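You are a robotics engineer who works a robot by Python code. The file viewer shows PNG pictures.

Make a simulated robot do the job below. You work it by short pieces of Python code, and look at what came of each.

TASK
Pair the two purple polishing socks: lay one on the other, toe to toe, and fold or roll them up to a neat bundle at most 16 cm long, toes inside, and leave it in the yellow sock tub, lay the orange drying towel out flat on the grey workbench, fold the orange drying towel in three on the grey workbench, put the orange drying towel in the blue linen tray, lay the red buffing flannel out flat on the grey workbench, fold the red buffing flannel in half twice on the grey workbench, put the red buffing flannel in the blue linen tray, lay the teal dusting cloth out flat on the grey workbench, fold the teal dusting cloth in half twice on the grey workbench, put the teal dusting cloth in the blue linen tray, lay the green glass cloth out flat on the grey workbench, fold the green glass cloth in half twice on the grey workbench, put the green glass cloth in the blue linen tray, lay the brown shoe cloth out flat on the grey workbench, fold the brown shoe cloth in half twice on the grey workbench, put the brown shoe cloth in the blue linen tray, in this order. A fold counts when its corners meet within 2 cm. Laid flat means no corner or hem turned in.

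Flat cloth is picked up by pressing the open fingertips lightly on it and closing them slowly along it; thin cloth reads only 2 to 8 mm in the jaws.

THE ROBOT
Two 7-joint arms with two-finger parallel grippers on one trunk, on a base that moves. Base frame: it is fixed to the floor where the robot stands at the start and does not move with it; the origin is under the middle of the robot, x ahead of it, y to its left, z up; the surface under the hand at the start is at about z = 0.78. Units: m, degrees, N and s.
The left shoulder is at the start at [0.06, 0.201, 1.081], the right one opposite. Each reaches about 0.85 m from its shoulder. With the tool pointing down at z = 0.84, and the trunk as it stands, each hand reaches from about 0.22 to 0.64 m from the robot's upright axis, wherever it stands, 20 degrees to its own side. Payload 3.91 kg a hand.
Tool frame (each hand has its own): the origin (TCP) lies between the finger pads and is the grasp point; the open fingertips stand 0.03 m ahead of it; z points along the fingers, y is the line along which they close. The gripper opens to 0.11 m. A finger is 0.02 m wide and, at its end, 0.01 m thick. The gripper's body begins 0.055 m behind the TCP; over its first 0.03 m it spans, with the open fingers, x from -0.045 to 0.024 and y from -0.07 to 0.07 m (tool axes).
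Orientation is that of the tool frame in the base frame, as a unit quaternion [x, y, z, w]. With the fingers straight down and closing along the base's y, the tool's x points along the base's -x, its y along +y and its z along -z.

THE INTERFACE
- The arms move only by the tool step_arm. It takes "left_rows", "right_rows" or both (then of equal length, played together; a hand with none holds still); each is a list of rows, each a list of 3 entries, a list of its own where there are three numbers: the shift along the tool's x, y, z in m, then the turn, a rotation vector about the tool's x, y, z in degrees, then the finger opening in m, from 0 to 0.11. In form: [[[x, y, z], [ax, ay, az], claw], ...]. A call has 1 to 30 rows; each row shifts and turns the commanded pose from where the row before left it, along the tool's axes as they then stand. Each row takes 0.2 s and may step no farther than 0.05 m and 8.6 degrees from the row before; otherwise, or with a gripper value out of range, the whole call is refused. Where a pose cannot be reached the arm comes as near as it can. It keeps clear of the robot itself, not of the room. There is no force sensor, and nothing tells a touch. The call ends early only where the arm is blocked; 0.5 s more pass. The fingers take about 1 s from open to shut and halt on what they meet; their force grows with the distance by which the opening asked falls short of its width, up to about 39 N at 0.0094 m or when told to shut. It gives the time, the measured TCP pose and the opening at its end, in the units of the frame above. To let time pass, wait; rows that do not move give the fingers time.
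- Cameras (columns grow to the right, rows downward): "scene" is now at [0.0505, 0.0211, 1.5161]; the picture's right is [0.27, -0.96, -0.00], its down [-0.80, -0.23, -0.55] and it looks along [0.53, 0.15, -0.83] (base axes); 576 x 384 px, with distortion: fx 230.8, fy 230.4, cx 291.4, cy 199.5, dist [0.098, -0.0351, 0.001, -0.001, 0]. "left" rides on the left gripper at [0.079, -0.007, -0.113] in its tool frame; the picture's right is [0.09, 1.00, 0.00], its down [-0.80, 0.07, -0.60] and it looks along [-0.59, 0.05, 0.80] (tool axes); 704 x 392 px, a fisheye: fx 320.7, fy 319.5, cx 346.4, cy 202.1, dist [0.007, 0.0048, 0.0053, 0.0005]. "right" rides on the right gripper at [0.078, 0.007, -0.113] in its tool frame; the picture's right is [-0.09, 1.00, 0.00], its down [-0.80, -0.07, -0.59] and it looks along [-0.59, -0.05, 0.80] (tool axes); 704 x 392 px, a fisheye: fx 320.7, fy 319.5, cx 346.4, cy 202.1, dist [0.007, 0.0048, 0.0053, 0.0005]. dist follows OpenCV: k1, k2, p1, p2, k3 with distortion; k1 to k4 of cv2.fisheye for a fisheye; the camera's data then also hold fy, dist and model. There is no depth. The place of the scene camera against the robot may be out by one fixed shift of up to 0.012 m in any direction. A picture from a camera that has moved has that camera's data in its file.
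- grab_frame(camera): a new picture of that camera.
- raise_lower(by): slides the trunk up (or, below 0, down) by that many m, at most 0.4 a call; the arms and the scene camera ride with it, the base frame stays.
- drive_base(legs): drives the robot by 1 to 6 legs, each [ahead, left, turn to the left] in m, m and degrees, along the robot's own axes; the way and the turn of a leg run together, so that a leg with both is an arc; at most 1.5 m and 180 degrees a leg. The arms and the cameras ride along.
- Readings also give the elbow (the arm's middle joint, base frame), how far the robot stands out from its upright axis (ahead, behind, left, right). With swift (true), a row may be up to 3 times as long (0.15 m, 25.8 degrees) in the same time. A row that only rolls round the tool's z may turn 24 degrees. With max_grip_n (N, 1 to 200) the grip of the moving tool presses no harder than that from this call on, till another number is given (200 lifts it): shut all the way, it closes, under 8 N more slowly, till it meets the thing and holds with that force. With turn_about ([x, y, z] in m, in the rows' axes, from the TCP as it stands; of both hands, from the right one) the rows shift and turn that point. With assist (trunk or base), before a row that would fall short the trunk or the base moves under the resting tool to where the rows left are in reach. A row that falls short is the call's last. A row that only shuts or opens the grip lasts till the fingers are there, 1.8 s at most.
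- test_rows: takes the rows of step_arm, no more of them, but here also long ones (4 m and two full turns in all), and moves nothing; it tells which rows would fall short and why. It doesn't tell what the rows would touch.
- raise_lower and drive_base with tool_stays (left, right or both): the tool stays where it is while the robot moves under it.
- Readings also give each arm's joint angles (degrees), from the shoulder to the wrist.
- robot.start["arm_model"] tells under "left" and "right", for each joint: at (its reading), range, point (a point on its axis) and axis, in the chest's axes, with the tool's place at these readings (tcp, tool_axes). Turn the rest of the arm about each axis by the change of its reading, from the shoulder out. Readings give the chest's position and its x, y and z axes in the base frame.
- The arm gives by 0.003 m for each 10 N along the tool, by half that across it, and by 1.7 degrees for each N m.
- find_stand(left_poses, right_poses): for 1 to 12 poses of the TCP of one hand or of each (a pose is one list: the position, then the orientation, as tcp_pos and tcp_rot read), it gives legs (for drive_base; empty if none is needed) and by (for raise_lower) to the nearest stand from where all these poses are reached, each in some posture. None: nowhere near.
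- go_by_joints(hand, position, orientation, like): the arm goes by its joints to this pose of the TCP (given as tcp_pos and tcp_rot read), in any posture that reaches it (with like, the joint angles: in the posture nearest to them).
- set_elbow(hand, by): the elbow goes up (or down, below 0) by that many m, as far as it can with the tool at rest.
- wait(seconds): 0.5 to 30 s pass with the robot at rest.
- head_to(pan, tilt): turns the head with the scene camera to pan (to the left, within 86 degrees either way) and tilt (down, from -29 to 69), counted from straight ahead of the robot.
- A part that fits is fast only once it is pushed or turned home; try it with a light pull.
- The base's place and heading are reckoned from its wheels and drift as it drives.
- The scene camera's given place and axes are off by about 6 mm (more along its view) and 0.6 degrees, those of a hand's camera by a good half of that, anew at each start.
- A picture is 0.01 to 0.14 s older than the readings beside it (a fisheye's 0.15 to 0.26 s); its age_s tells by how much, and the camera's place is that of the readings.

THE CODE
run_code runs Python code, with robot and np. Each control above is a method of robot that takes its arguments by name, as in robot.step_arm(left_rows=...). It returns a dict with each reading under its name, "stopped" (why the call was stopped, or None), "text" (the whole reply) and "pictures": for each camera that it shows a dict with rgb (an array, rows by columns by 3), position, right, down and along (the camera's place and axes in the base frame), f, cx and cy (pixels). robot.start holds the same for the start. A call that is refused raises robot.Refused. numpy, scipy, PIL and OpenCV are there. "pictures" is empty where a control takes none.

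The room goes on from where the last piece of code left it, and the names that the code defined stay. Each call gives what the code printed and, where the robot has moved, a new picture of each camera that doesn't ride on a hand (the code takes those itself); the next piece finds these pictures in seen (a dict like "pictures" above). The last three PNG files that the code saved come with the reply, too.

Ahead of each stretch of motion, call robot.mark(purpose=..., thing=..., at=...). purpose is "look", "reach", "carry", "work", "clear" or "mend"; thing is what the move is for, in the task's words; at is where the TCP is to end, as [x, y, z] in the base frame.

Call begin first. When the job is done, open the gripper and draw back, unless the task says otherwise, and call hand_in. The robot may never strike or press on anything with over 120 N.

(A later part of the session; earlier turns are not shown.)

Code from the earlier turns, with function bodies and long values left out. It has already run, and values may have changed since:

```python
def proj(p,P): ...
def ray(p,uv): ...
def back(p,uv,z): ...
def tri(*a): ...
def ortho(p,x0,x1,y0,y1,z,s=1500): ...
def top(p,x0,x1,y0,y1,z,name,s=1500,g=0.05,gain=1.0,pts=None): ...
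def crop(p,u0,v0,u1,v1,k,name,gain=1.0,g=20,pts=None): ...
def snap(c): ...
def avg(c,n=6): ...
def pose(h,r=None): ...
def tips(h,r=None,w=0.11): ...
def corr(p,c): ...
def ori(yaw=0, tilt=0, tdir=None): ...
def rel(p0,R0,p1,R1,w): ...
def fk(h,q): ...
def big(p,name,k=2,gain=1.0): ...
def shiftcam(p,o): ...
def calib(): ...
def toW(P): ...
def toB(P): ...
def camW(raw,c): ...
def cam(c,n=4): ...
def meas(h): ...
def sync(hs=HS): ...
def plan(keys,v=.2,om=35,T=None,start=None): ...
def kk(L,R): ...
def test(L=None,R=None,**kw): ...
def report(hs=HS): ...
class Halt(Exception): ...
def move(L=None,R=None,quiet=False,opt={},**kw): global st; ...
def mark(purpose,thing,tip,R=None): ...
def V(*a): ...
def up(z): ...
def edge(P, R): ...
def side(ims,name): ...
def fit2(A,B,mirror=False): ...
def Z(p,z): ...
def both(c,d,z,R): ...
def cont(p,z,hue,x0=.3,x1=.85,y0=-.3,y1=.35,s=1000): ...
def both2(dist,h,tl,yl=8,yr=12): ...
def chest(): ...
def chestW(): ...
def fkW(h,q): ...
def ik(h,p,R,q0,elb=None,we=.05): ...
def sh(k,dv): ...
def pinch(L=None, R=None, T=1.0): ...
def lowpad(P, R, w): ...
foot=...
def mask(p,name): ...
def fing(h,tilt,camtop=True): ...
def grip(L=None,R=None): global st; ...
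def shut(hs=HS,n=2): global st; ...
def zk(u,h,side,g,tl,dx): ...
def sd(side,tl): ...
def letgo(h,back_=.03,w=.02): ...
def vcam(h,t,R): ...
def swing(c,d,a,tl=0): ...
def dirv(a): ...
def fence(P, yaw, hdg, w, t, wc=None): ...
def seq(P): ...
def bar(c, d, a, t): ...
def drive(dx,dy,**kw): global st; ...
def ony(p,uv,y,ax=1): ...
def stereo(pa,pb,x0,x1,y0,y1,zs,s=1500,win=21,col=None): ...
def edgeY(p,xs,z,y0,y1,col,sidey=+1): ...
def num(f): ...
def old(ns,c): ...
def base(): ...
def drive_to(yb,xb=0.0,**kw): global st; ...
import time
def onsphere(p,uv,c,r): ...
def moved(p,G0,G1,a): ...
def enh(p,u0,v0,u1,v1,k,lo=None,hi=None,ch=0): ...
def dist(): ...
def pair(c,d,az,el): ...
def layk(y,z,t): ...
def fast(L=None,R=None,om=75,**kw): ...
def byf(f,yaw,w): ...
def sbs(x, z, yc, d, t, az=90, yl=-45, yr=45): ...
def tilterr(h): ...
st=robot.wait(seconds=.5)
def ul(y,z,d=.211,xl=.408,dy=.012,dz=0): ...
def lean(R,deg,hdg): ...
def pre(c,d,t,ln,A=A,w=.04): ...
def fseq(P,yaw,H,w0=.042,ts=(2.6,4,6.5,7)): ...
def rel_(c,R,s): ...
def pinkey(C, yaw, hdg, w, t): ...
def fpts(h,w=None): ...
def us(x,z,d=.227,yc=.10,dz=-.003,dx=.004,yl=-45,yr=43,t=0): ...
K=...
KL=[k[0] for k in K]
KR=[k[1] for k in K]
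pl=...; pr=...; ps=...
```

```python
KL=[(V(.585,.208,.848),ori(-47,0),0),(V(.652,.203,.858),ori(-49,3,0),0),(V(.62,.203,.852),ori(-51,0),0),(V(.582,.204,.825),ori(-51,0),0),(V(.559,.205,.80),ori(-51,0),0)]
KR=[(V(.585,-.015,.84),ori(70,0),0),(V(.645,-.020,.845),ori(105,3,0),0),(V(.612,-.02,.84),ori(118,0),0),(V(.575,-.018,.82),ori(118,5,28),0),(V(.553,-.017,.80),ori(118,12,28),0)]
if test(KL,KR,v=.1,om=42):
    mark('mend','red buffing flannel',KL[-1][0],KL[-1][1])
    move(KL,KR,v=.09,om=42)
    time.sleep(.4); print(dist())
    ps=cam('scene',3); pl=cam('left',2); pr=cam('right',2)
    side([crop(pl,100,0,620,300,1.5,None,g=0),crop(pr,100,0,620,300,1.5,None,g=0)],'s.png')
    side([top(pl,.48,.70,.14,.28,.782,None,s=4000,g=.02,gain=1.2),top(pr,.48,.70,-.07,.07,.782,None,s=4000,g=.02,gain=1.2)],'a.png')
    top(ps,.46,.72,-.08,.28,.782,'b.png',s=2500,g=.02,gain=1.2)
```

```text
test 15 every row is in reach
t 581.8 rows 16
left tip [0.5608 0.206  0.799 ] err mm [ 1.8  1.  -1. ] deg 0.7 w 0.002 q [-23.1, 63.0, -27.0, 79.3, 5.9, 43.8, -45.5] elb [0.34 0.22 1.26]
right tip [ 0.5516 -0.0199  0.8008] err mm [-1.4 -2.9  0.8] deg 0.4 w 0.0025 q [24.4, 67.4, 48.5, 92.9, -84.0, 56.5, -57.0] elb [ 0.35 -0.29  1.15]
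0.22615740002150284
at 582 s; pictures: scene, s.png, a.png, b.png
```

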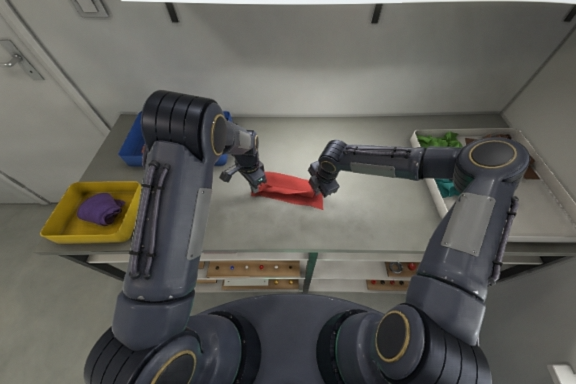

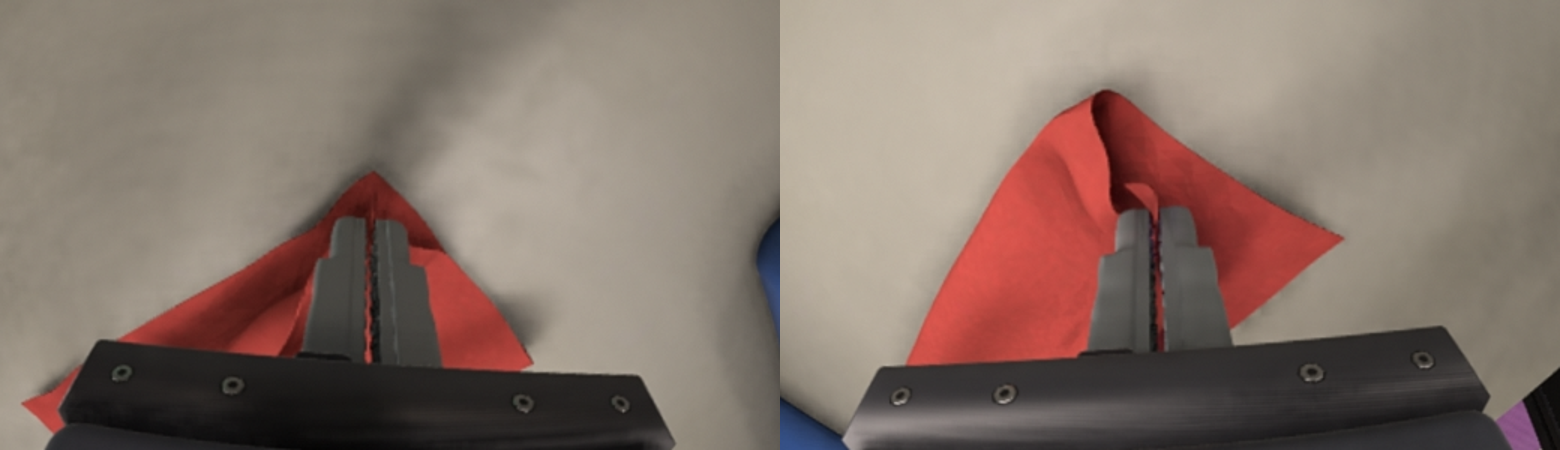

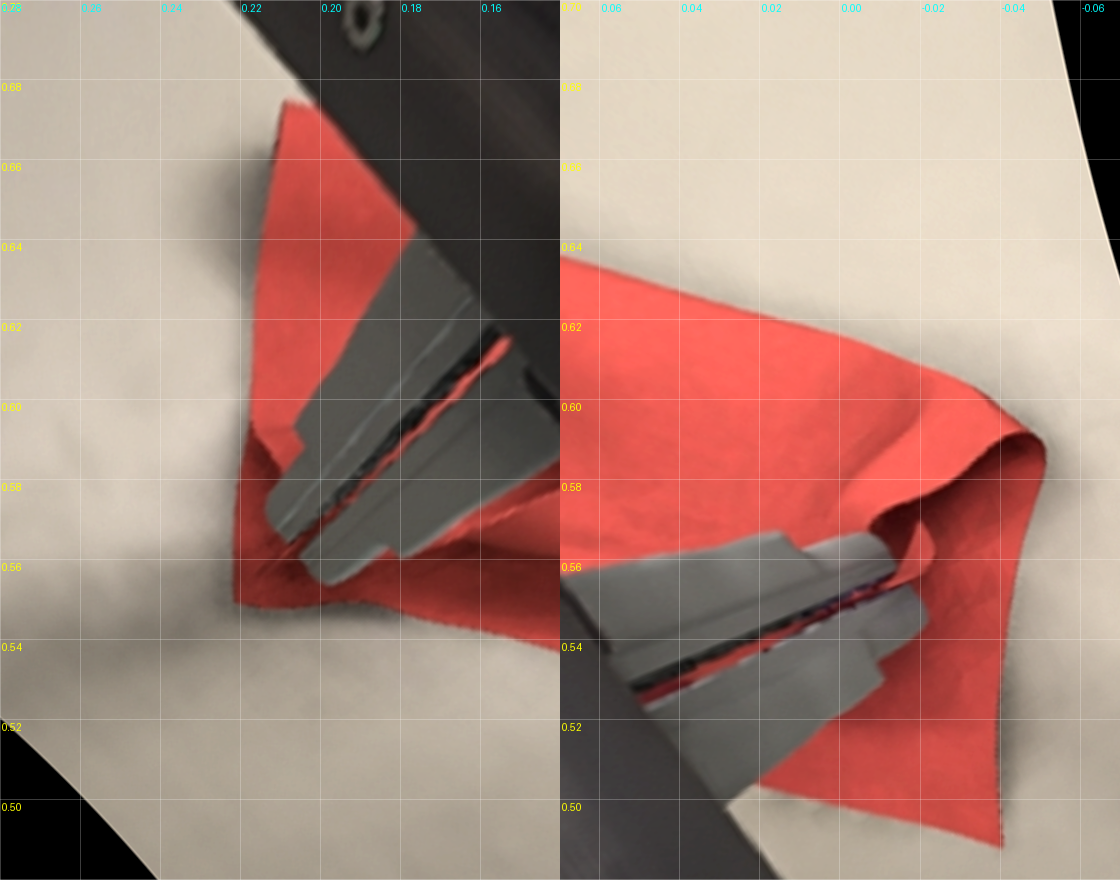

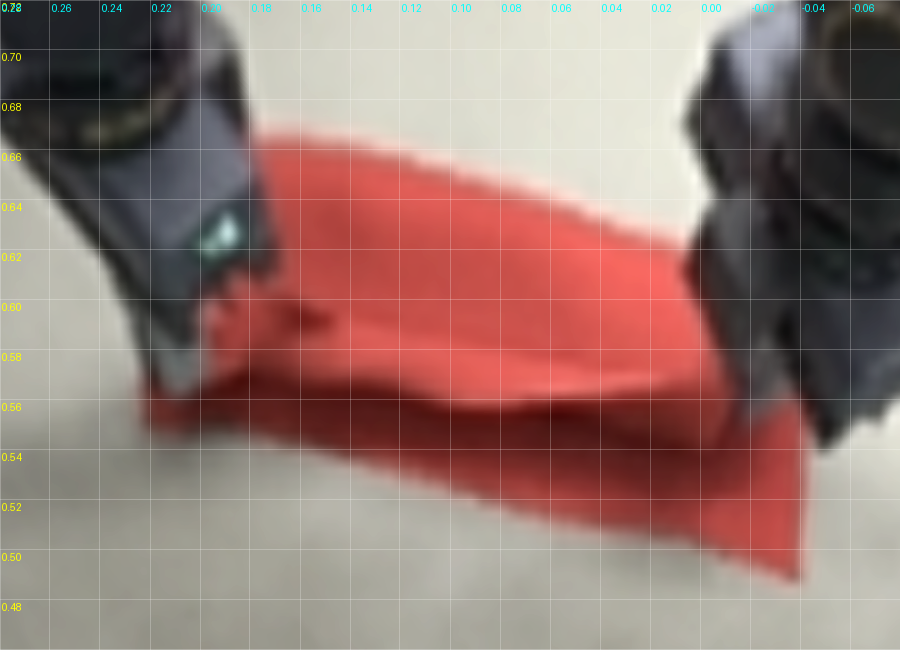

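```python
R1=ori(118,22,28); d_=dirv(28)
c=V(.543,-.022,.791)
KR=[(c,R1,0),(c-d_*.016+up(.008),R1,.04),(c-d_*.03+up(.05),ori(105,14,28),.046),(V(.50,-.03,.85),ori(42,0),.046)]
mark('mend','red buffing flannel',KR[-1][0],KR[-1][1])
move(None,KR[:1],v=.05,quiet=True)
fast(None,KR[1:],om=60,v=.08,T=[.8,.3,.3])
time.sleep(.4); pr=cam('right',3); ps=cam('scene',3)
side([crop(pr,150,20,550,270,2.4,None,g=20,gain=1.1),top(pr,.44,.64,-.09,.08,.782,None,s=3600,g=.02,gain=1.1)],'a.png')
top(ps,.44,.72,-.08,.28,.782,'b.png',s=2500,g=.02,gain=1.2)
```

```text
test 14 every row is in reach
t 586.3 rows 14
right tip [ 0.4987 -0.0318  0.8509] err mm [-1.3 -1.8  0.9] deg 0.6 w 0.0463 q [19.9, 58.3, 46.5, 95.4, -67.2, 66.1, 14.9] elb [ 0.34 -0.27  1.21]
at 586 s; pictures: scene, a.png, b.png
```

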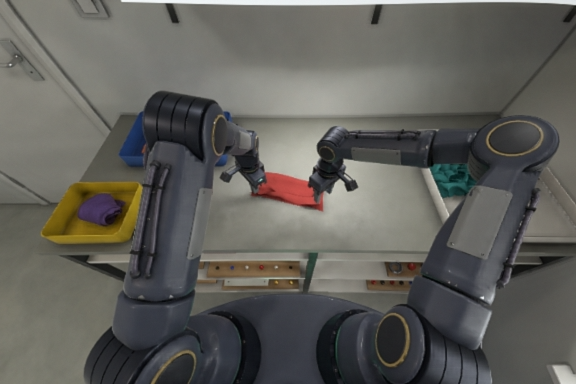

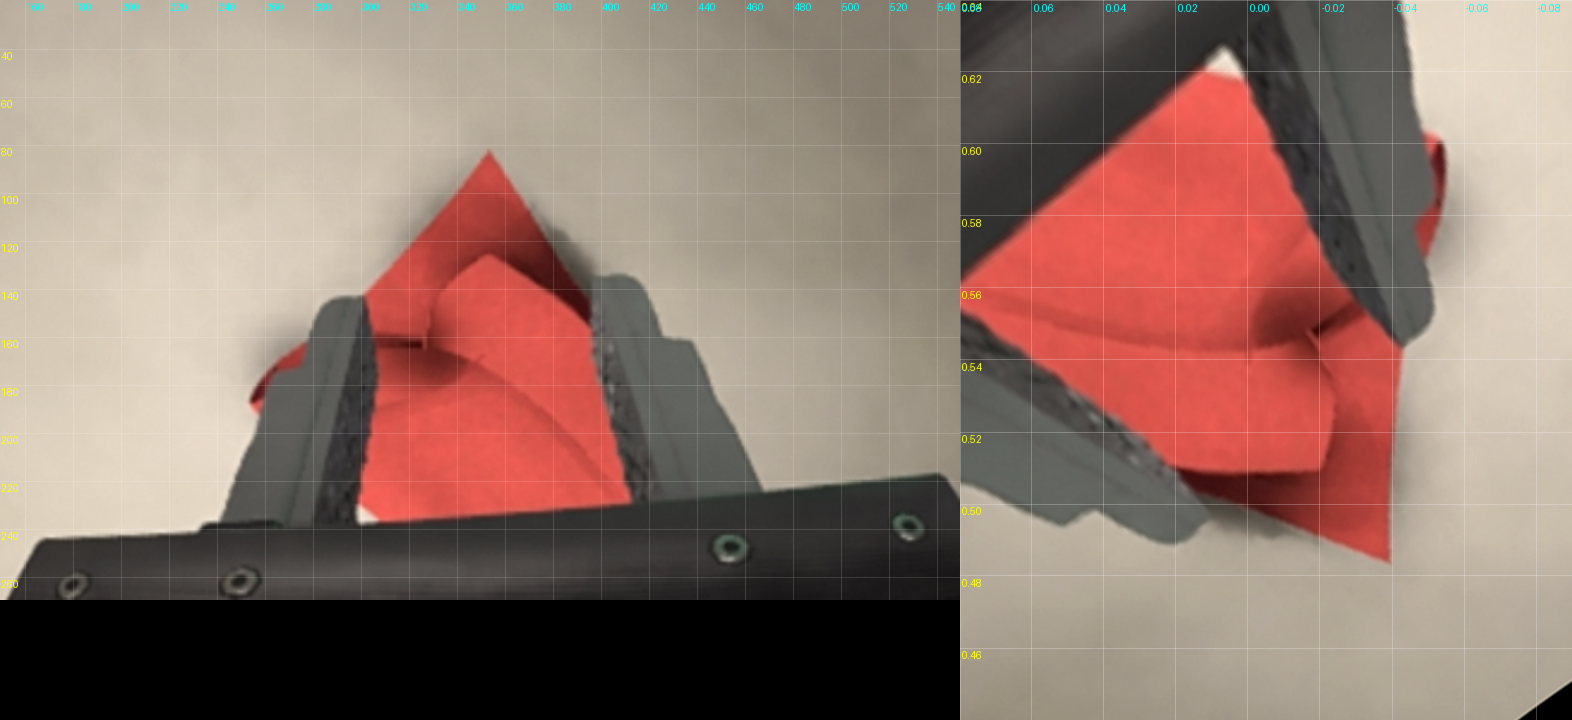

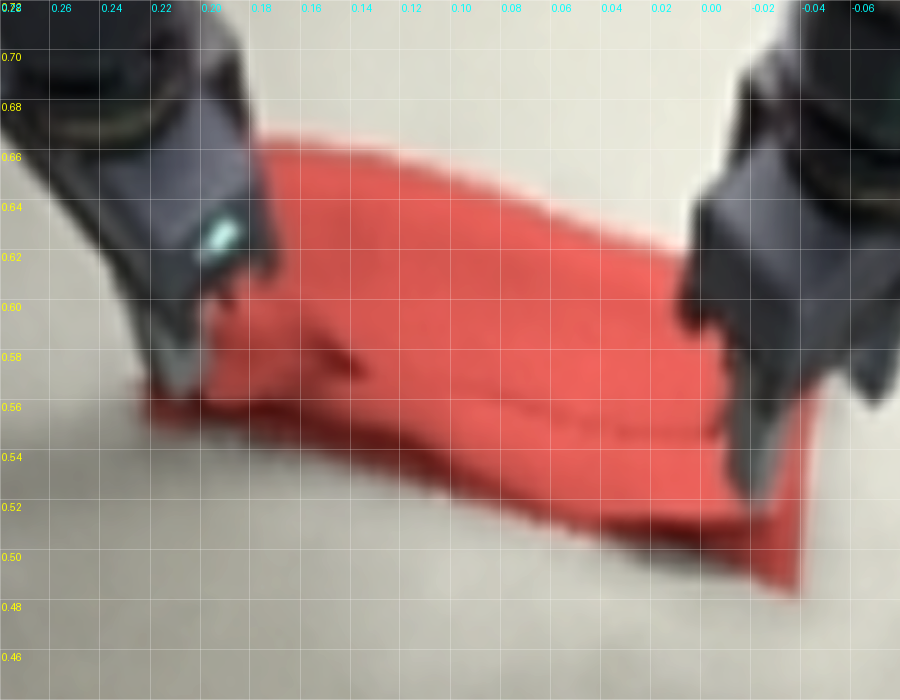

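```python
g=V(.5285,.0025,.7775); Rg=ori(44,0)
mark('mend','red buffing flannel',g,Rg)
move(None,[(g+up(.024),Rg,.042),(g,Rg,.042)],v=[.12,.05])
a0=cam('right',1)
move(None,[(g,Rg,0)],T=[1.4])
time.sleep(.4); a1=cam('right',1)
side([crop(p,230,30,470,250,3.3,None,g=0,gain=1.1) for p in(a0,a1)],'a.png')
```

```text
t 588.0 rows 7
right tip [0.5283 0.0016 0.7819] err mm [-0.2 -0.9  4.4] deg 0.5 w 0.0424 q [14.6, 69.6, 41.3, 85.6, -72.1, 63.2, 13.5] elb [ 0.38 -0.23  1.16]
t 595.4 rows 9
right tip [0.5286 0.002  0.7841] err mm [ 0.1 -0.5  6.6] deg 0.6 w 0.0076 q [14.7, 69.5, 41.5, 85.7, -71.9, 63.0, 13.2] elb [ 0.37 -0.23  1.16]
at 595 s; pictures: scene, a.png
```

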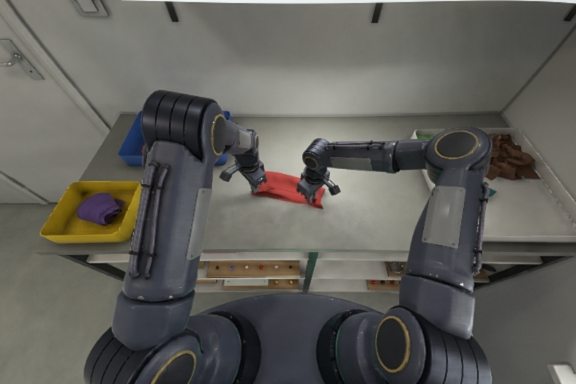

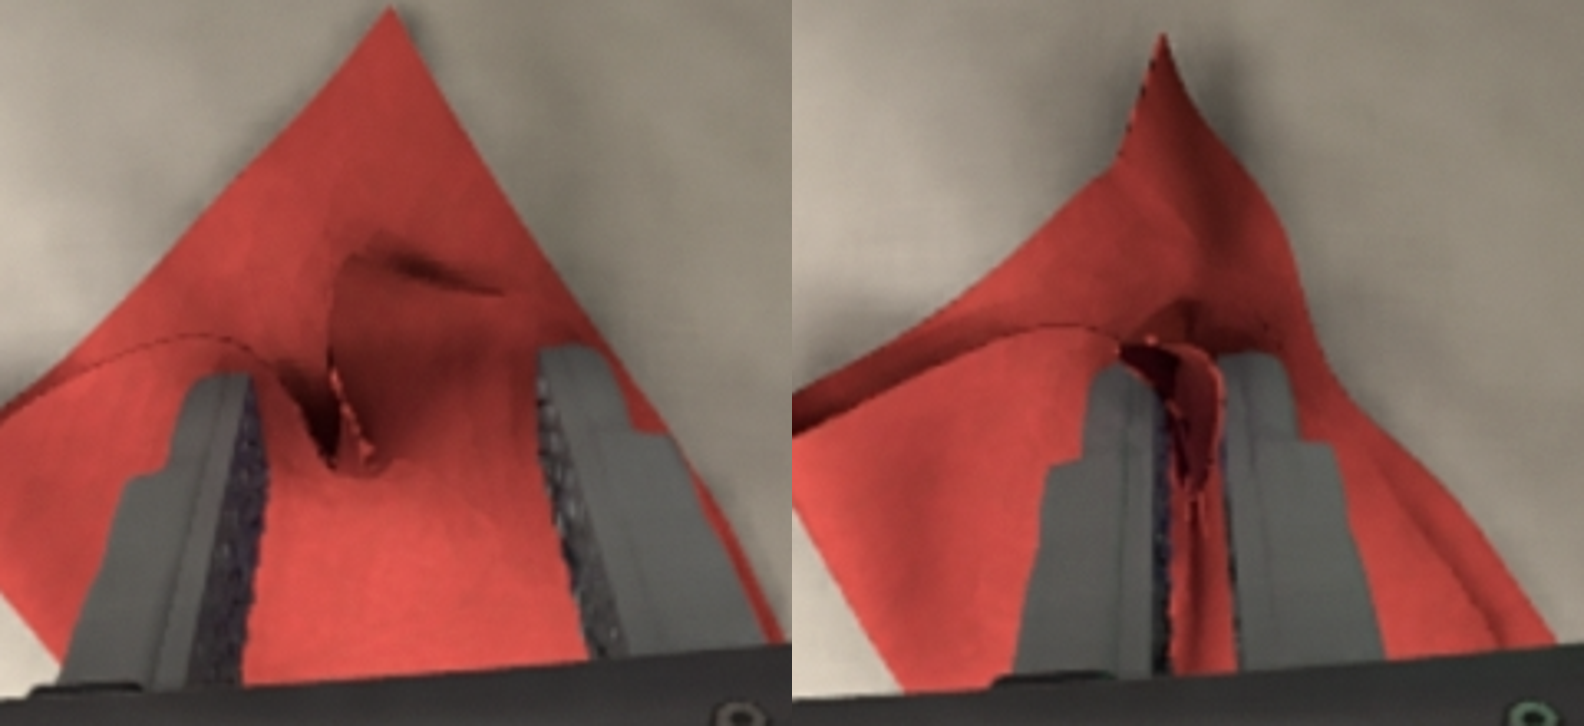

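```python
mark('mend','red buffing flannel',g+up(.05),Rg)
move(None,[(g+up(.002),Rg,.044)],T=[.8],quiet=True)
move(None,[(g+V(0,0,.03),Rg,.046),(g+V(-.005,-.01,.055),ori(78,0),.046)],v=.1,om=42)
time.sleep(.4); pr=cam('right',3); ps=cam('scene',3)
side([crop(pr,150,20,550,270,2.4,None,g=20,gain=1.1),top(pr,.44,.64,-.09,.08,.782,None,s=3600,g=.02,gain=1.1)],'a.png')
crop(ps,240,160,340,220,10,'b.png',g=10,gain=1.2)
```

```text
t 599.3 rows 9
right tip [ 0.5226 -0.0099  0.8337] err mm [-0.9 -2.4  1.2] deg 0.3 w 0.0458 q [17.3, 65.3, 47.4, 88.5, -70.8, 68.7, -20.8] elb [ 0.36 -0.25  1.18]
at 599 s; pictures: scene, a.png, b.png
```

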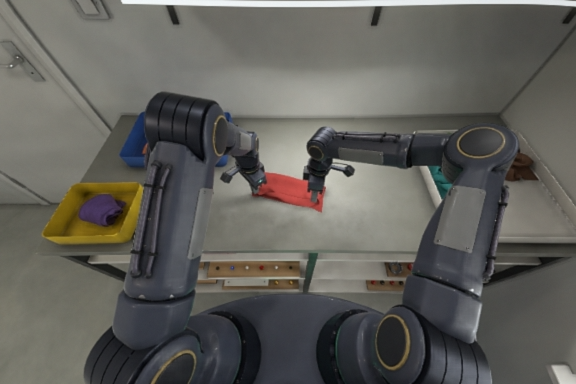

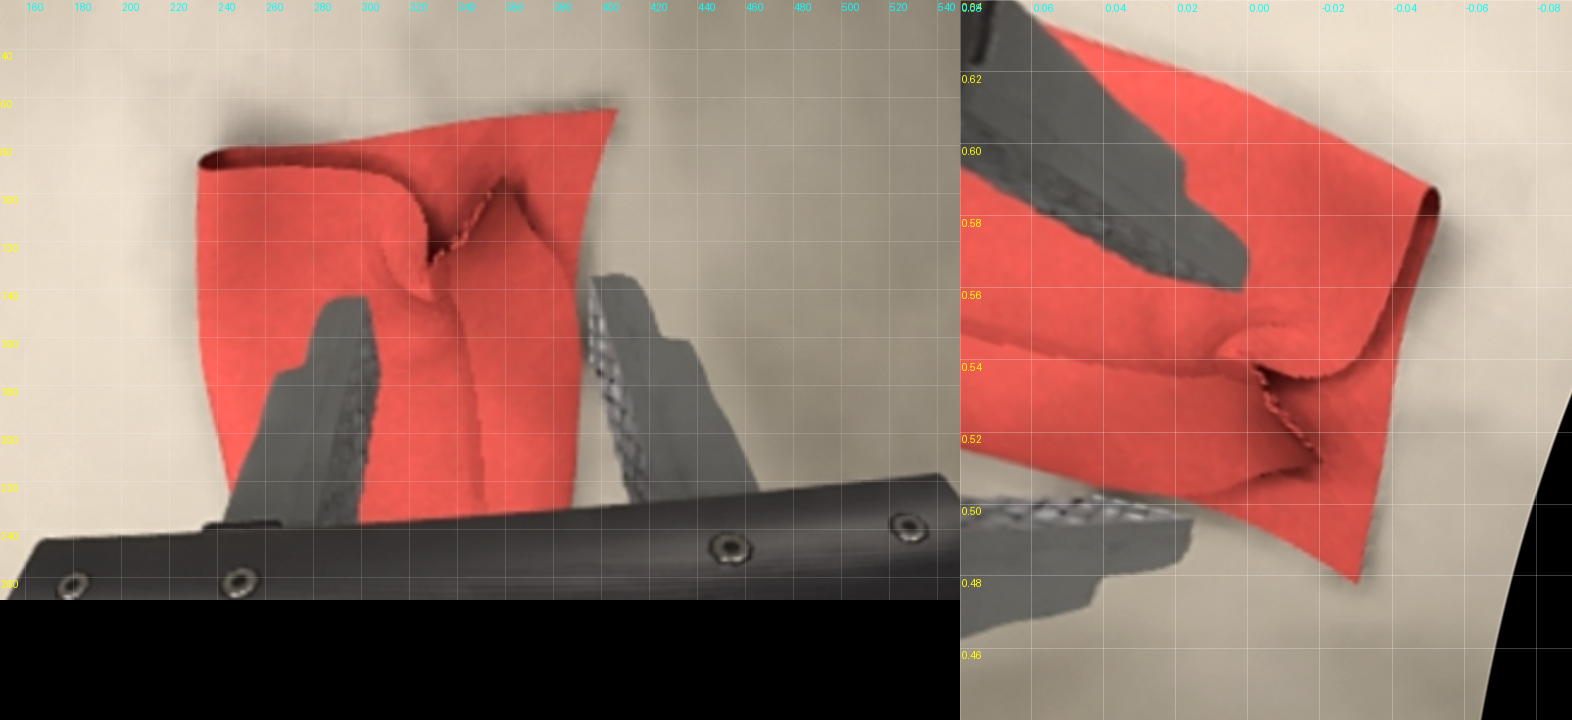

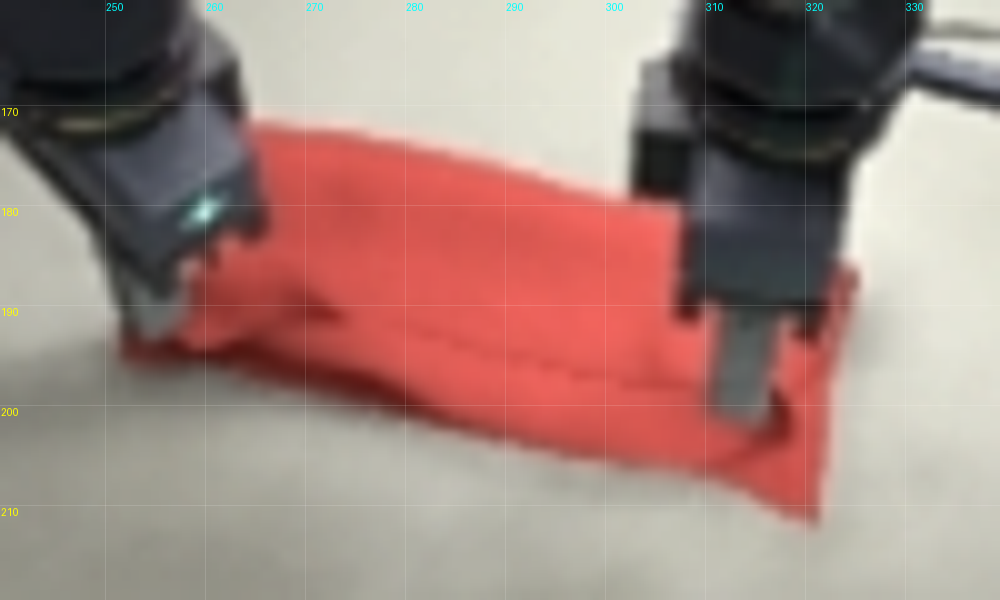

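```python
pr=cam('right',10)
side([crop(pr,290,60,410,200,6.5,None,g=10,gain=1.1),enh(pr,290,60,410,200,6)],'a.png'); print(pr['position'])
```

```text
[ 0.5016 -0.0822  0.9797]
at 599 s; pictures: a.png
```

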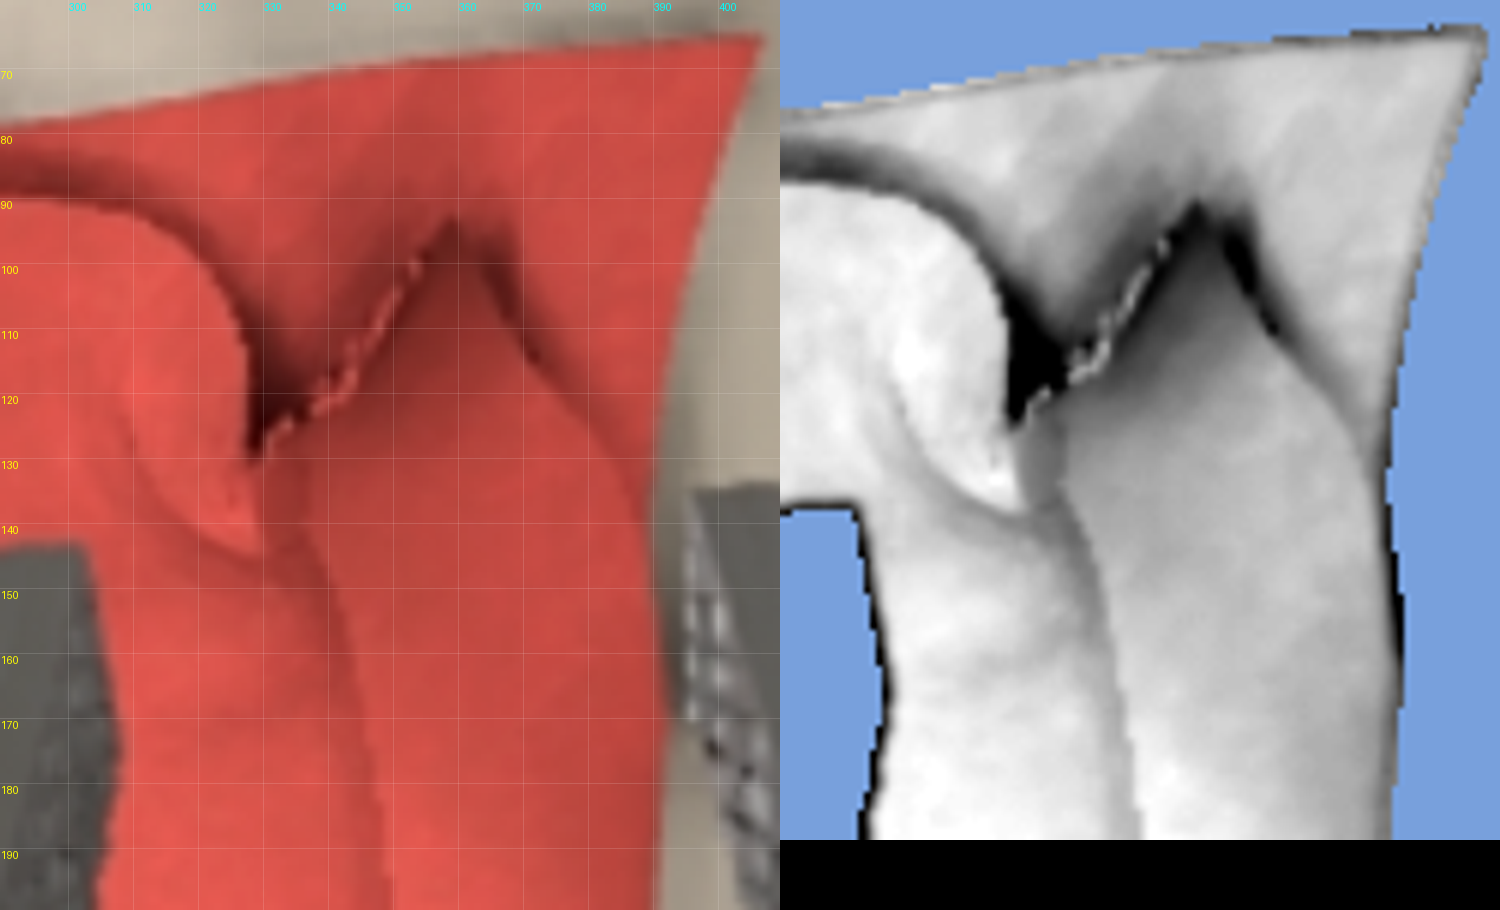

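```python
KL=[(V(.60,.205,.84),ori(-51,0),0),(V(.695,.205,.835),ori(-51,12,0),0)]
g=V(.478,-.031,.7768)+dirv(27)*.0225; Rg=ori(27,0)
KR=[(g+V(.005,0,.045),ori(50,0),.034),(g+up(.025),Rg,.028)]
if test(KL,KR):
    mark('mend','red buffing flannel',KL[-1][0],KL[-1][1])
    move(KL,KR,v=.13,om=42)
    move([(V(.695,.207,.838),ori(-51,12,0),.035),(V(.66,.21,.875),ori(-51,6,0),.044),(V(.575,.20,.83),ori(-50,0),.046)],None,v=.14,T=[.5,.2,.2])
    time.sleep(.4); pl=cam('left',3); pr=cam('right',3)
    side([top(pl,.51,.68,.14,.27,.782,None,s=4500,g=.01,gain=1.1),top(pr,.45,.58,-.07,.06,.782,None,s=5800,g=.01,gain=1.1,pts=foot(V(g[0],g[1],.782),Rg,.027))],'a.png')
```

```text
test 9 every row is in reach
t 601.6 rows 9
left tip [0.6983 0.2073 0.8357] err mm [3.3 2.3 0.7] deg 0.3 w 0.002 q [-17.2, 72.1, -26.4, 51.0, 4.4, 49.9, -45.0] elb [0.37 0.23 1.21]
right tip [ 0.4973 -0.0219  0.8029] err mm [-0.7 -1.1  1.1] deg 0.2 w 0.0276 q [17.4, 63.4, 40.0, 94.7, -70.7, 60.2, 32.5] elb [ 0.36 -0.26  1.19]
t 604.5 rows 9
left tip [0.5793 0.1992 0.8293] err mm [ 4.3 -0.8 -0.7] deg 0.7 w 0.0454 q [-23.9, 62.5, -27.3, 74.6, 5.3, 49.2, -43.4] elb [0.34 0.22 1.27]
at 605 s; pictures: scene, a.png
```

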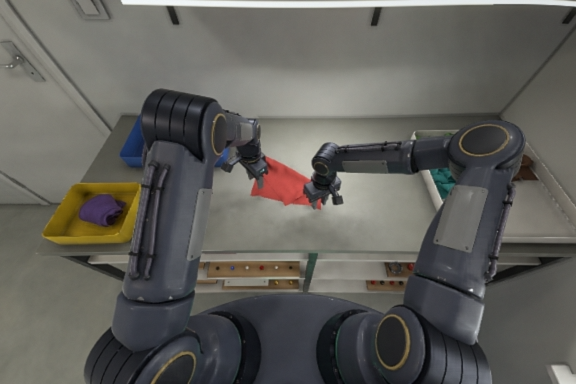

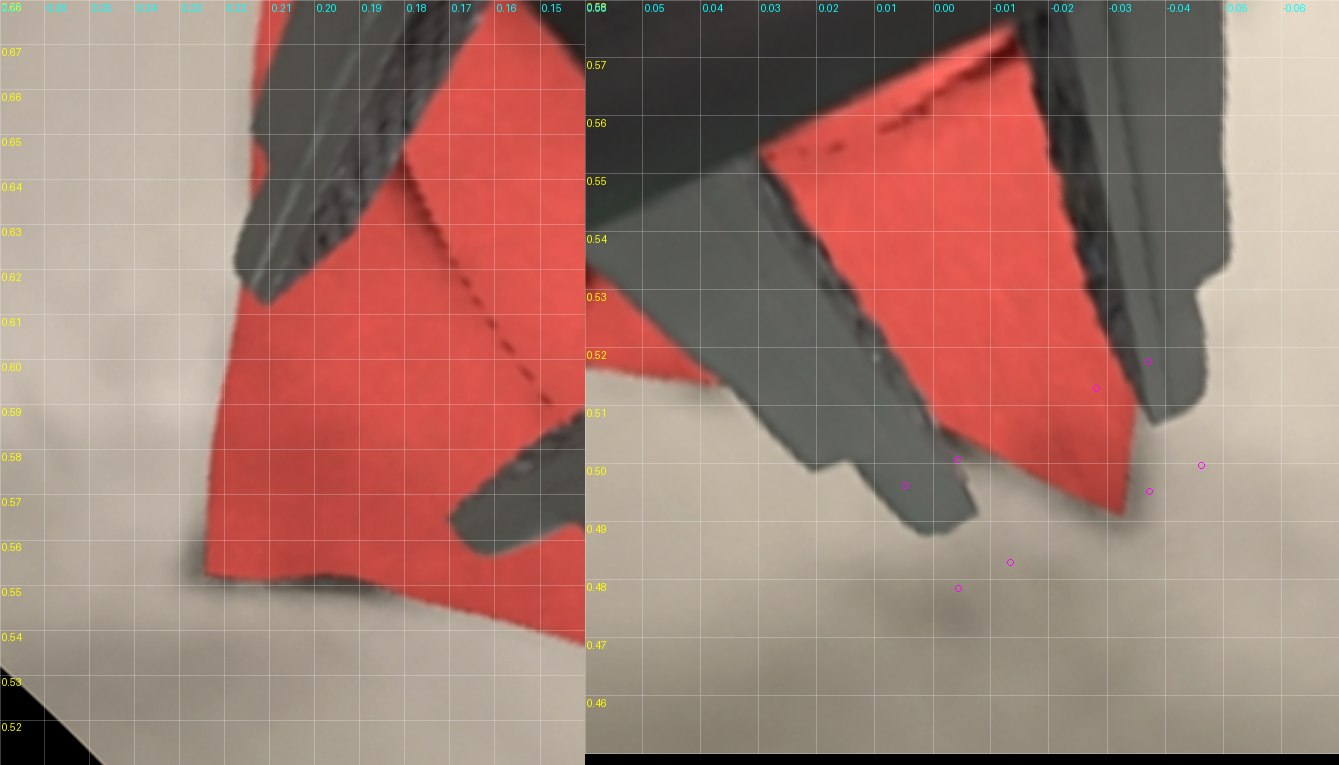

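```python
g=V(.5160,-.0180,.7765); Rg=ori(29,0)
mark('mend','red buffing flannel',g,Rg)
move([(V(.574,.194,.812),ori(-52,0),.045)],[(g+up(.016),Rg,.031),(g,Rg,.031)],v=[.08,.05])
move(None,[(g,Rg,0)],T=[1.2])
if st['right_width']>.001:
    move(None,[(g+V(.003,.006,.012),Rg,0),(g+V(.008,.020,.013),ori(36,0),0)],v=.06)
time.sleep(.3); pl=cam('left',3); pr=cam('right',2)
side([top(pl,.51,.64,.14,.27,.782,None,s=5500,g=.01,gain=1.1),crop(pr,230,30,470,250,3.3,None,g=0)],'a.png')
```

```text
t 606.0 rows 5
left tip [0.5766 0.1931 0.8123] err mm [ 2.6 -0.9  0.3] deg 0.5 w 0.0454 q [-23.2, 64.7, -26.3, 74.1, 4.8, 47.7, -44.7] elb [0.34 0.22 1.26]
right tip [ 0.5142 -0.0194  0.7814] err mm [-1.8 -1.4  4.9] deg 0.4 w 0.0307 q [16.4, 67.2, 38.3, 89.8, -71.7, 59.3, 28.4] elb [ 0.36 -0.24  1.18]
t 609.4 rows 8
right tip [ 0.5146 -0.0192  0.7815] err mm [-1.4 -1.2  5. ] deg 0.5 w 0.0019 q [16.4, 67.1, 38.3, 89.8, -71.6, 59.1, 28.2] elb [ 0.36 -0.25  1.17]
t 610.6 rows 4
right tip [0.5223 0.002  0.7921] err mm [-1.7  0.   2.6] deg 0.5 w 0.0019 q [14.2, 68.3, 40.5, 86.9, -70.7, 62.4, 21.9] elb [ 0.37 -0.24  1.17]
at 611 s; pictures: scene, a.png
```

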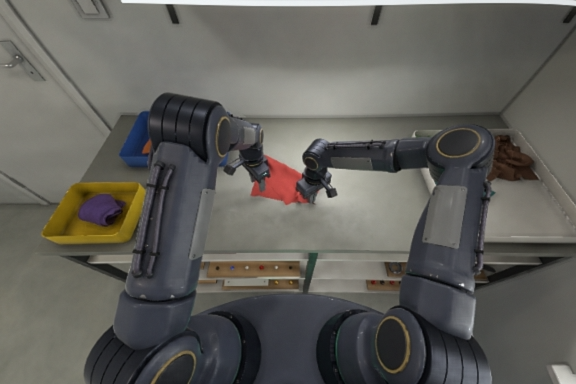

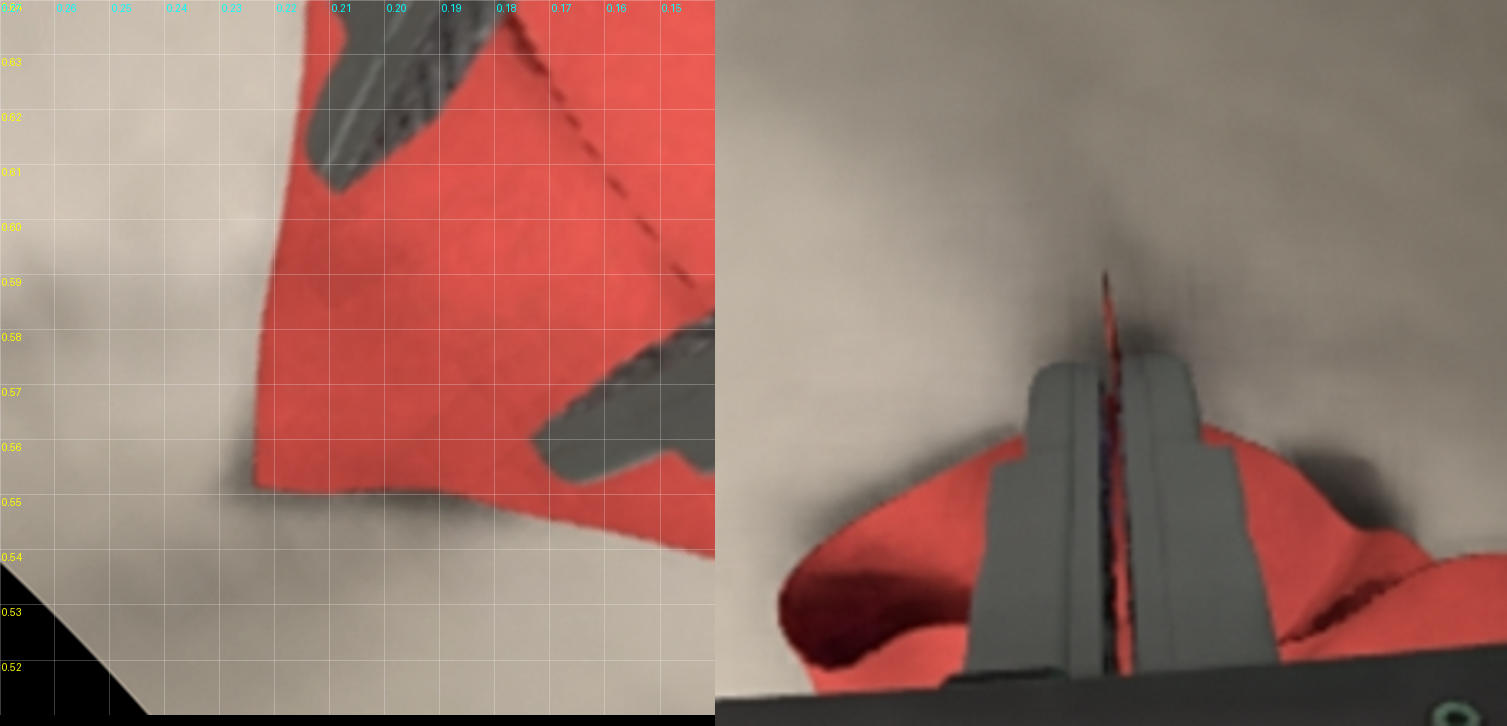

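```python
g=V(.5715,.1945,.7765); Rg=ori(-52,0)
mark('mend','red buffing flannel',g,Rg)
move([(g+up(.016),Rg,.044),(g,Rg,.044)],None,v=[.08,.05])
move([(g,Rg,0)],None,T=[1.5])
time.sleep(.3); pl=cam('left',2)
crop(pl,230,30,470,250,3.3,'a.png',g=0)
```

```text
t 612.0 rows 5
left tip [0.5758 0.1949 0.7822] err mm [4.3 0.4 5.7] deg 0.3 w 0.0443 q [-21.4, 67.5, -25.2, 74.0, 5.0, 44.3, -45.1] elb [0.35 0.22 1.24]
t 616.0 rows 9
left tip [0.5752 0.1957 0.7812] err mm [3.7 1.2 4.7] deg 0.4 w 0.0018 q [-21.3, 67.5, -25.1, 74.0, 5.0, 44.3, -45.2] elb [0.36 0.22 1.24]
at 616 s; pictures: scene, a.png
```

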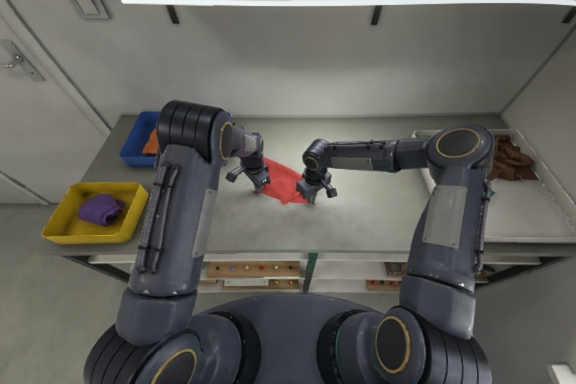

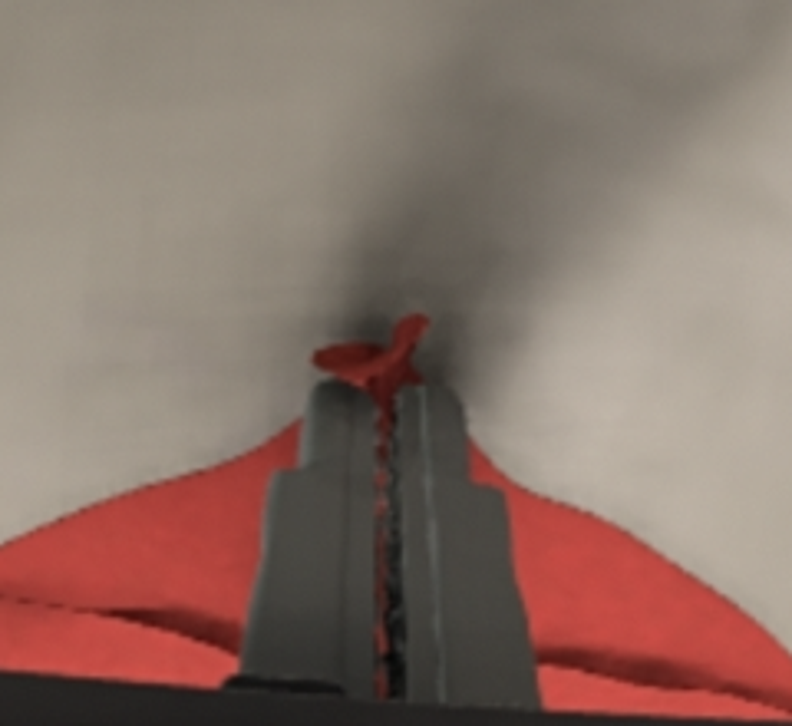

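```python
KL=[(V(.555,.196,.83),ori(-49,0),0),(V(.48,.197,.96),ori(-45,0),0),(V(.37,.198,1.04),ori(-45,0),0)]
KR=[(V(.52,-.002,.835),ori(41,0),0),(V(.475,-.008,.968),ori(44,0),0),(V(.374,-.011,1.05),ori(44,0),0)]
if test(KL,KR,v=.2):
    mark('work','red buffing flannel',KL[-1][0],KL[-1][1])
    move(KL,KR,v=[.12,.18,.15])
    time.sleep(1.2); print(dist(),tilterr('left'),tilterr('right'))
    ps=cam('scene',3); pl=cam('left',2); pr=cam('right',2)
    crop(ps,200,140,380,270,6,'s.png',g=10,gain=1.2); side([top(p,.30,.54,-.10,.28,.795,None,s=2000,g=.02,gain=1.2) for p in(pl,pr)],'a.png')
```

```text
test 10 every row is in reach
t 619.2 rows 13
left tip [0.3722 0.1983 1.0408] err mm [2.2 0.3 0.8] deg 0.3 w 0.0018 q [-58.2, 16.9, -38.7, 110.1, -9.2, 63.9, -20.3] elb [0.12 0.31 1.42]
right tip [ 0.3726 -0.0126  1.0503] err mm [-1.4 -1.6  0.3] deg 0.3 w 0.0019 q [22.9, 28.9, 67.9, 108.3, -41.1, 80.1, 16.5] elb [ 0.22 -0.28  1.34]
0.21112206866218736 [ 0.14  0.07 -0.22] [-0.1  -0.31 -0.01]
at 621 s; pictures: scene, s.png, a.png
```

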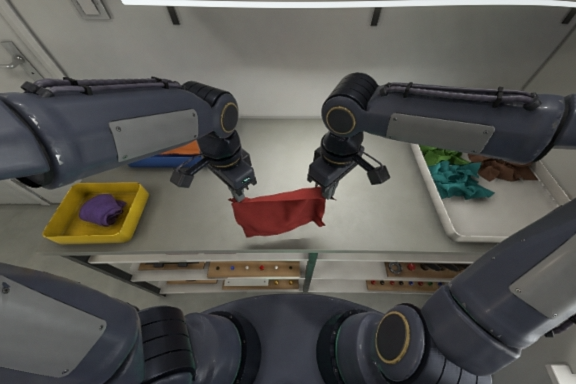

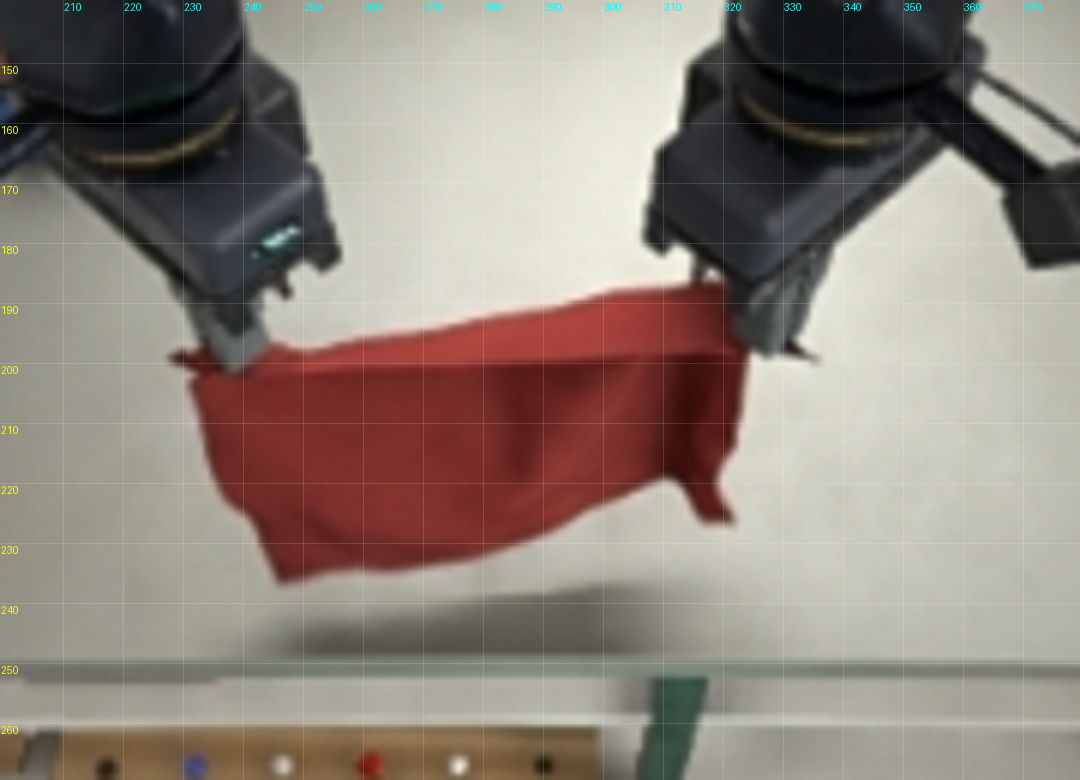

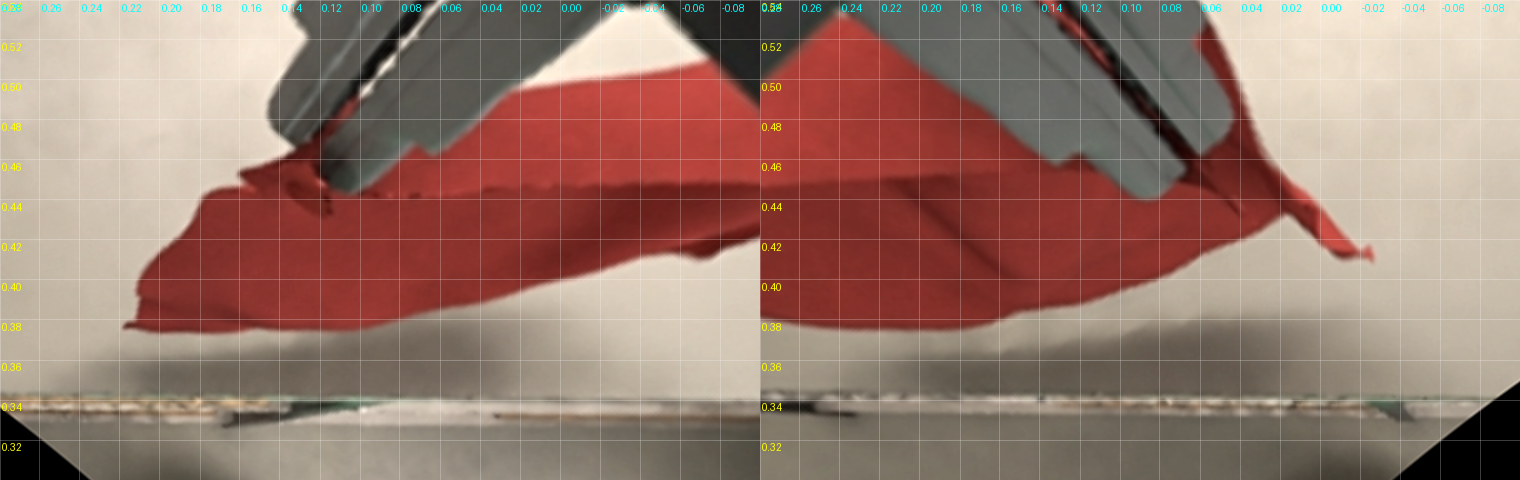

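```python
def us(x,z,d=.208,yc=.0935,dz=.010,dx=.004,yl=-45,yr=44,t=0): return (V(x,yc+d/2,z),ori(yl,t,0),0),(V(x+dx,yc-d/2,z+dz),ori(yr,t,0),0)
K=[us(.385,1.015,dx=0),us(.425,.99,dx=-.004),us(.47,.958,dx=-.004),us(.505,.922,dx=-.004)]
KL=[k[0] for k in K]; KR=[k[1] for k in K]
mark('work','red buffing flannel',KL[-1][0],KL[-1][1])
move(KL,KR,v=.1)
time.sleep(.4); print(dist())
ps=cam('scene',3); pl=cam('left',2); pr=cam('right',2)
top(ps,.36,.62,-.10,.28,.781,'s.png',s=2400,g=.02,gain=1.2); side([top(p,.36,.62,-.10,.28,.781,None,s=2000,g=.02,gain=1.2) for p in(pl,pr)],'a.png')
```

```text
t 623.7 rows 11
left tip [0.5066 0.197  0.922 ] err mm [ 1.6 -0.5  0. ] deg 0.2 w 0.0018 q [-35.4, 45.5, -32.2, 91.5, 3.4, 51.7, -36.4] elb [0.26 0.23 1.35]
right tip [ 0.4988 -0.0121  0.9326] err mm [-2.2 -1.6  0.6] deg 0.3 w 0.0019 q [16.0, 52.0, 51.0, 92.1, -59.2, 74.2, 11.0] elb [ 0.32 -0.26  1.25]
0.209543148894711
at 624 s; pictures: scene, s.png, a.png
```

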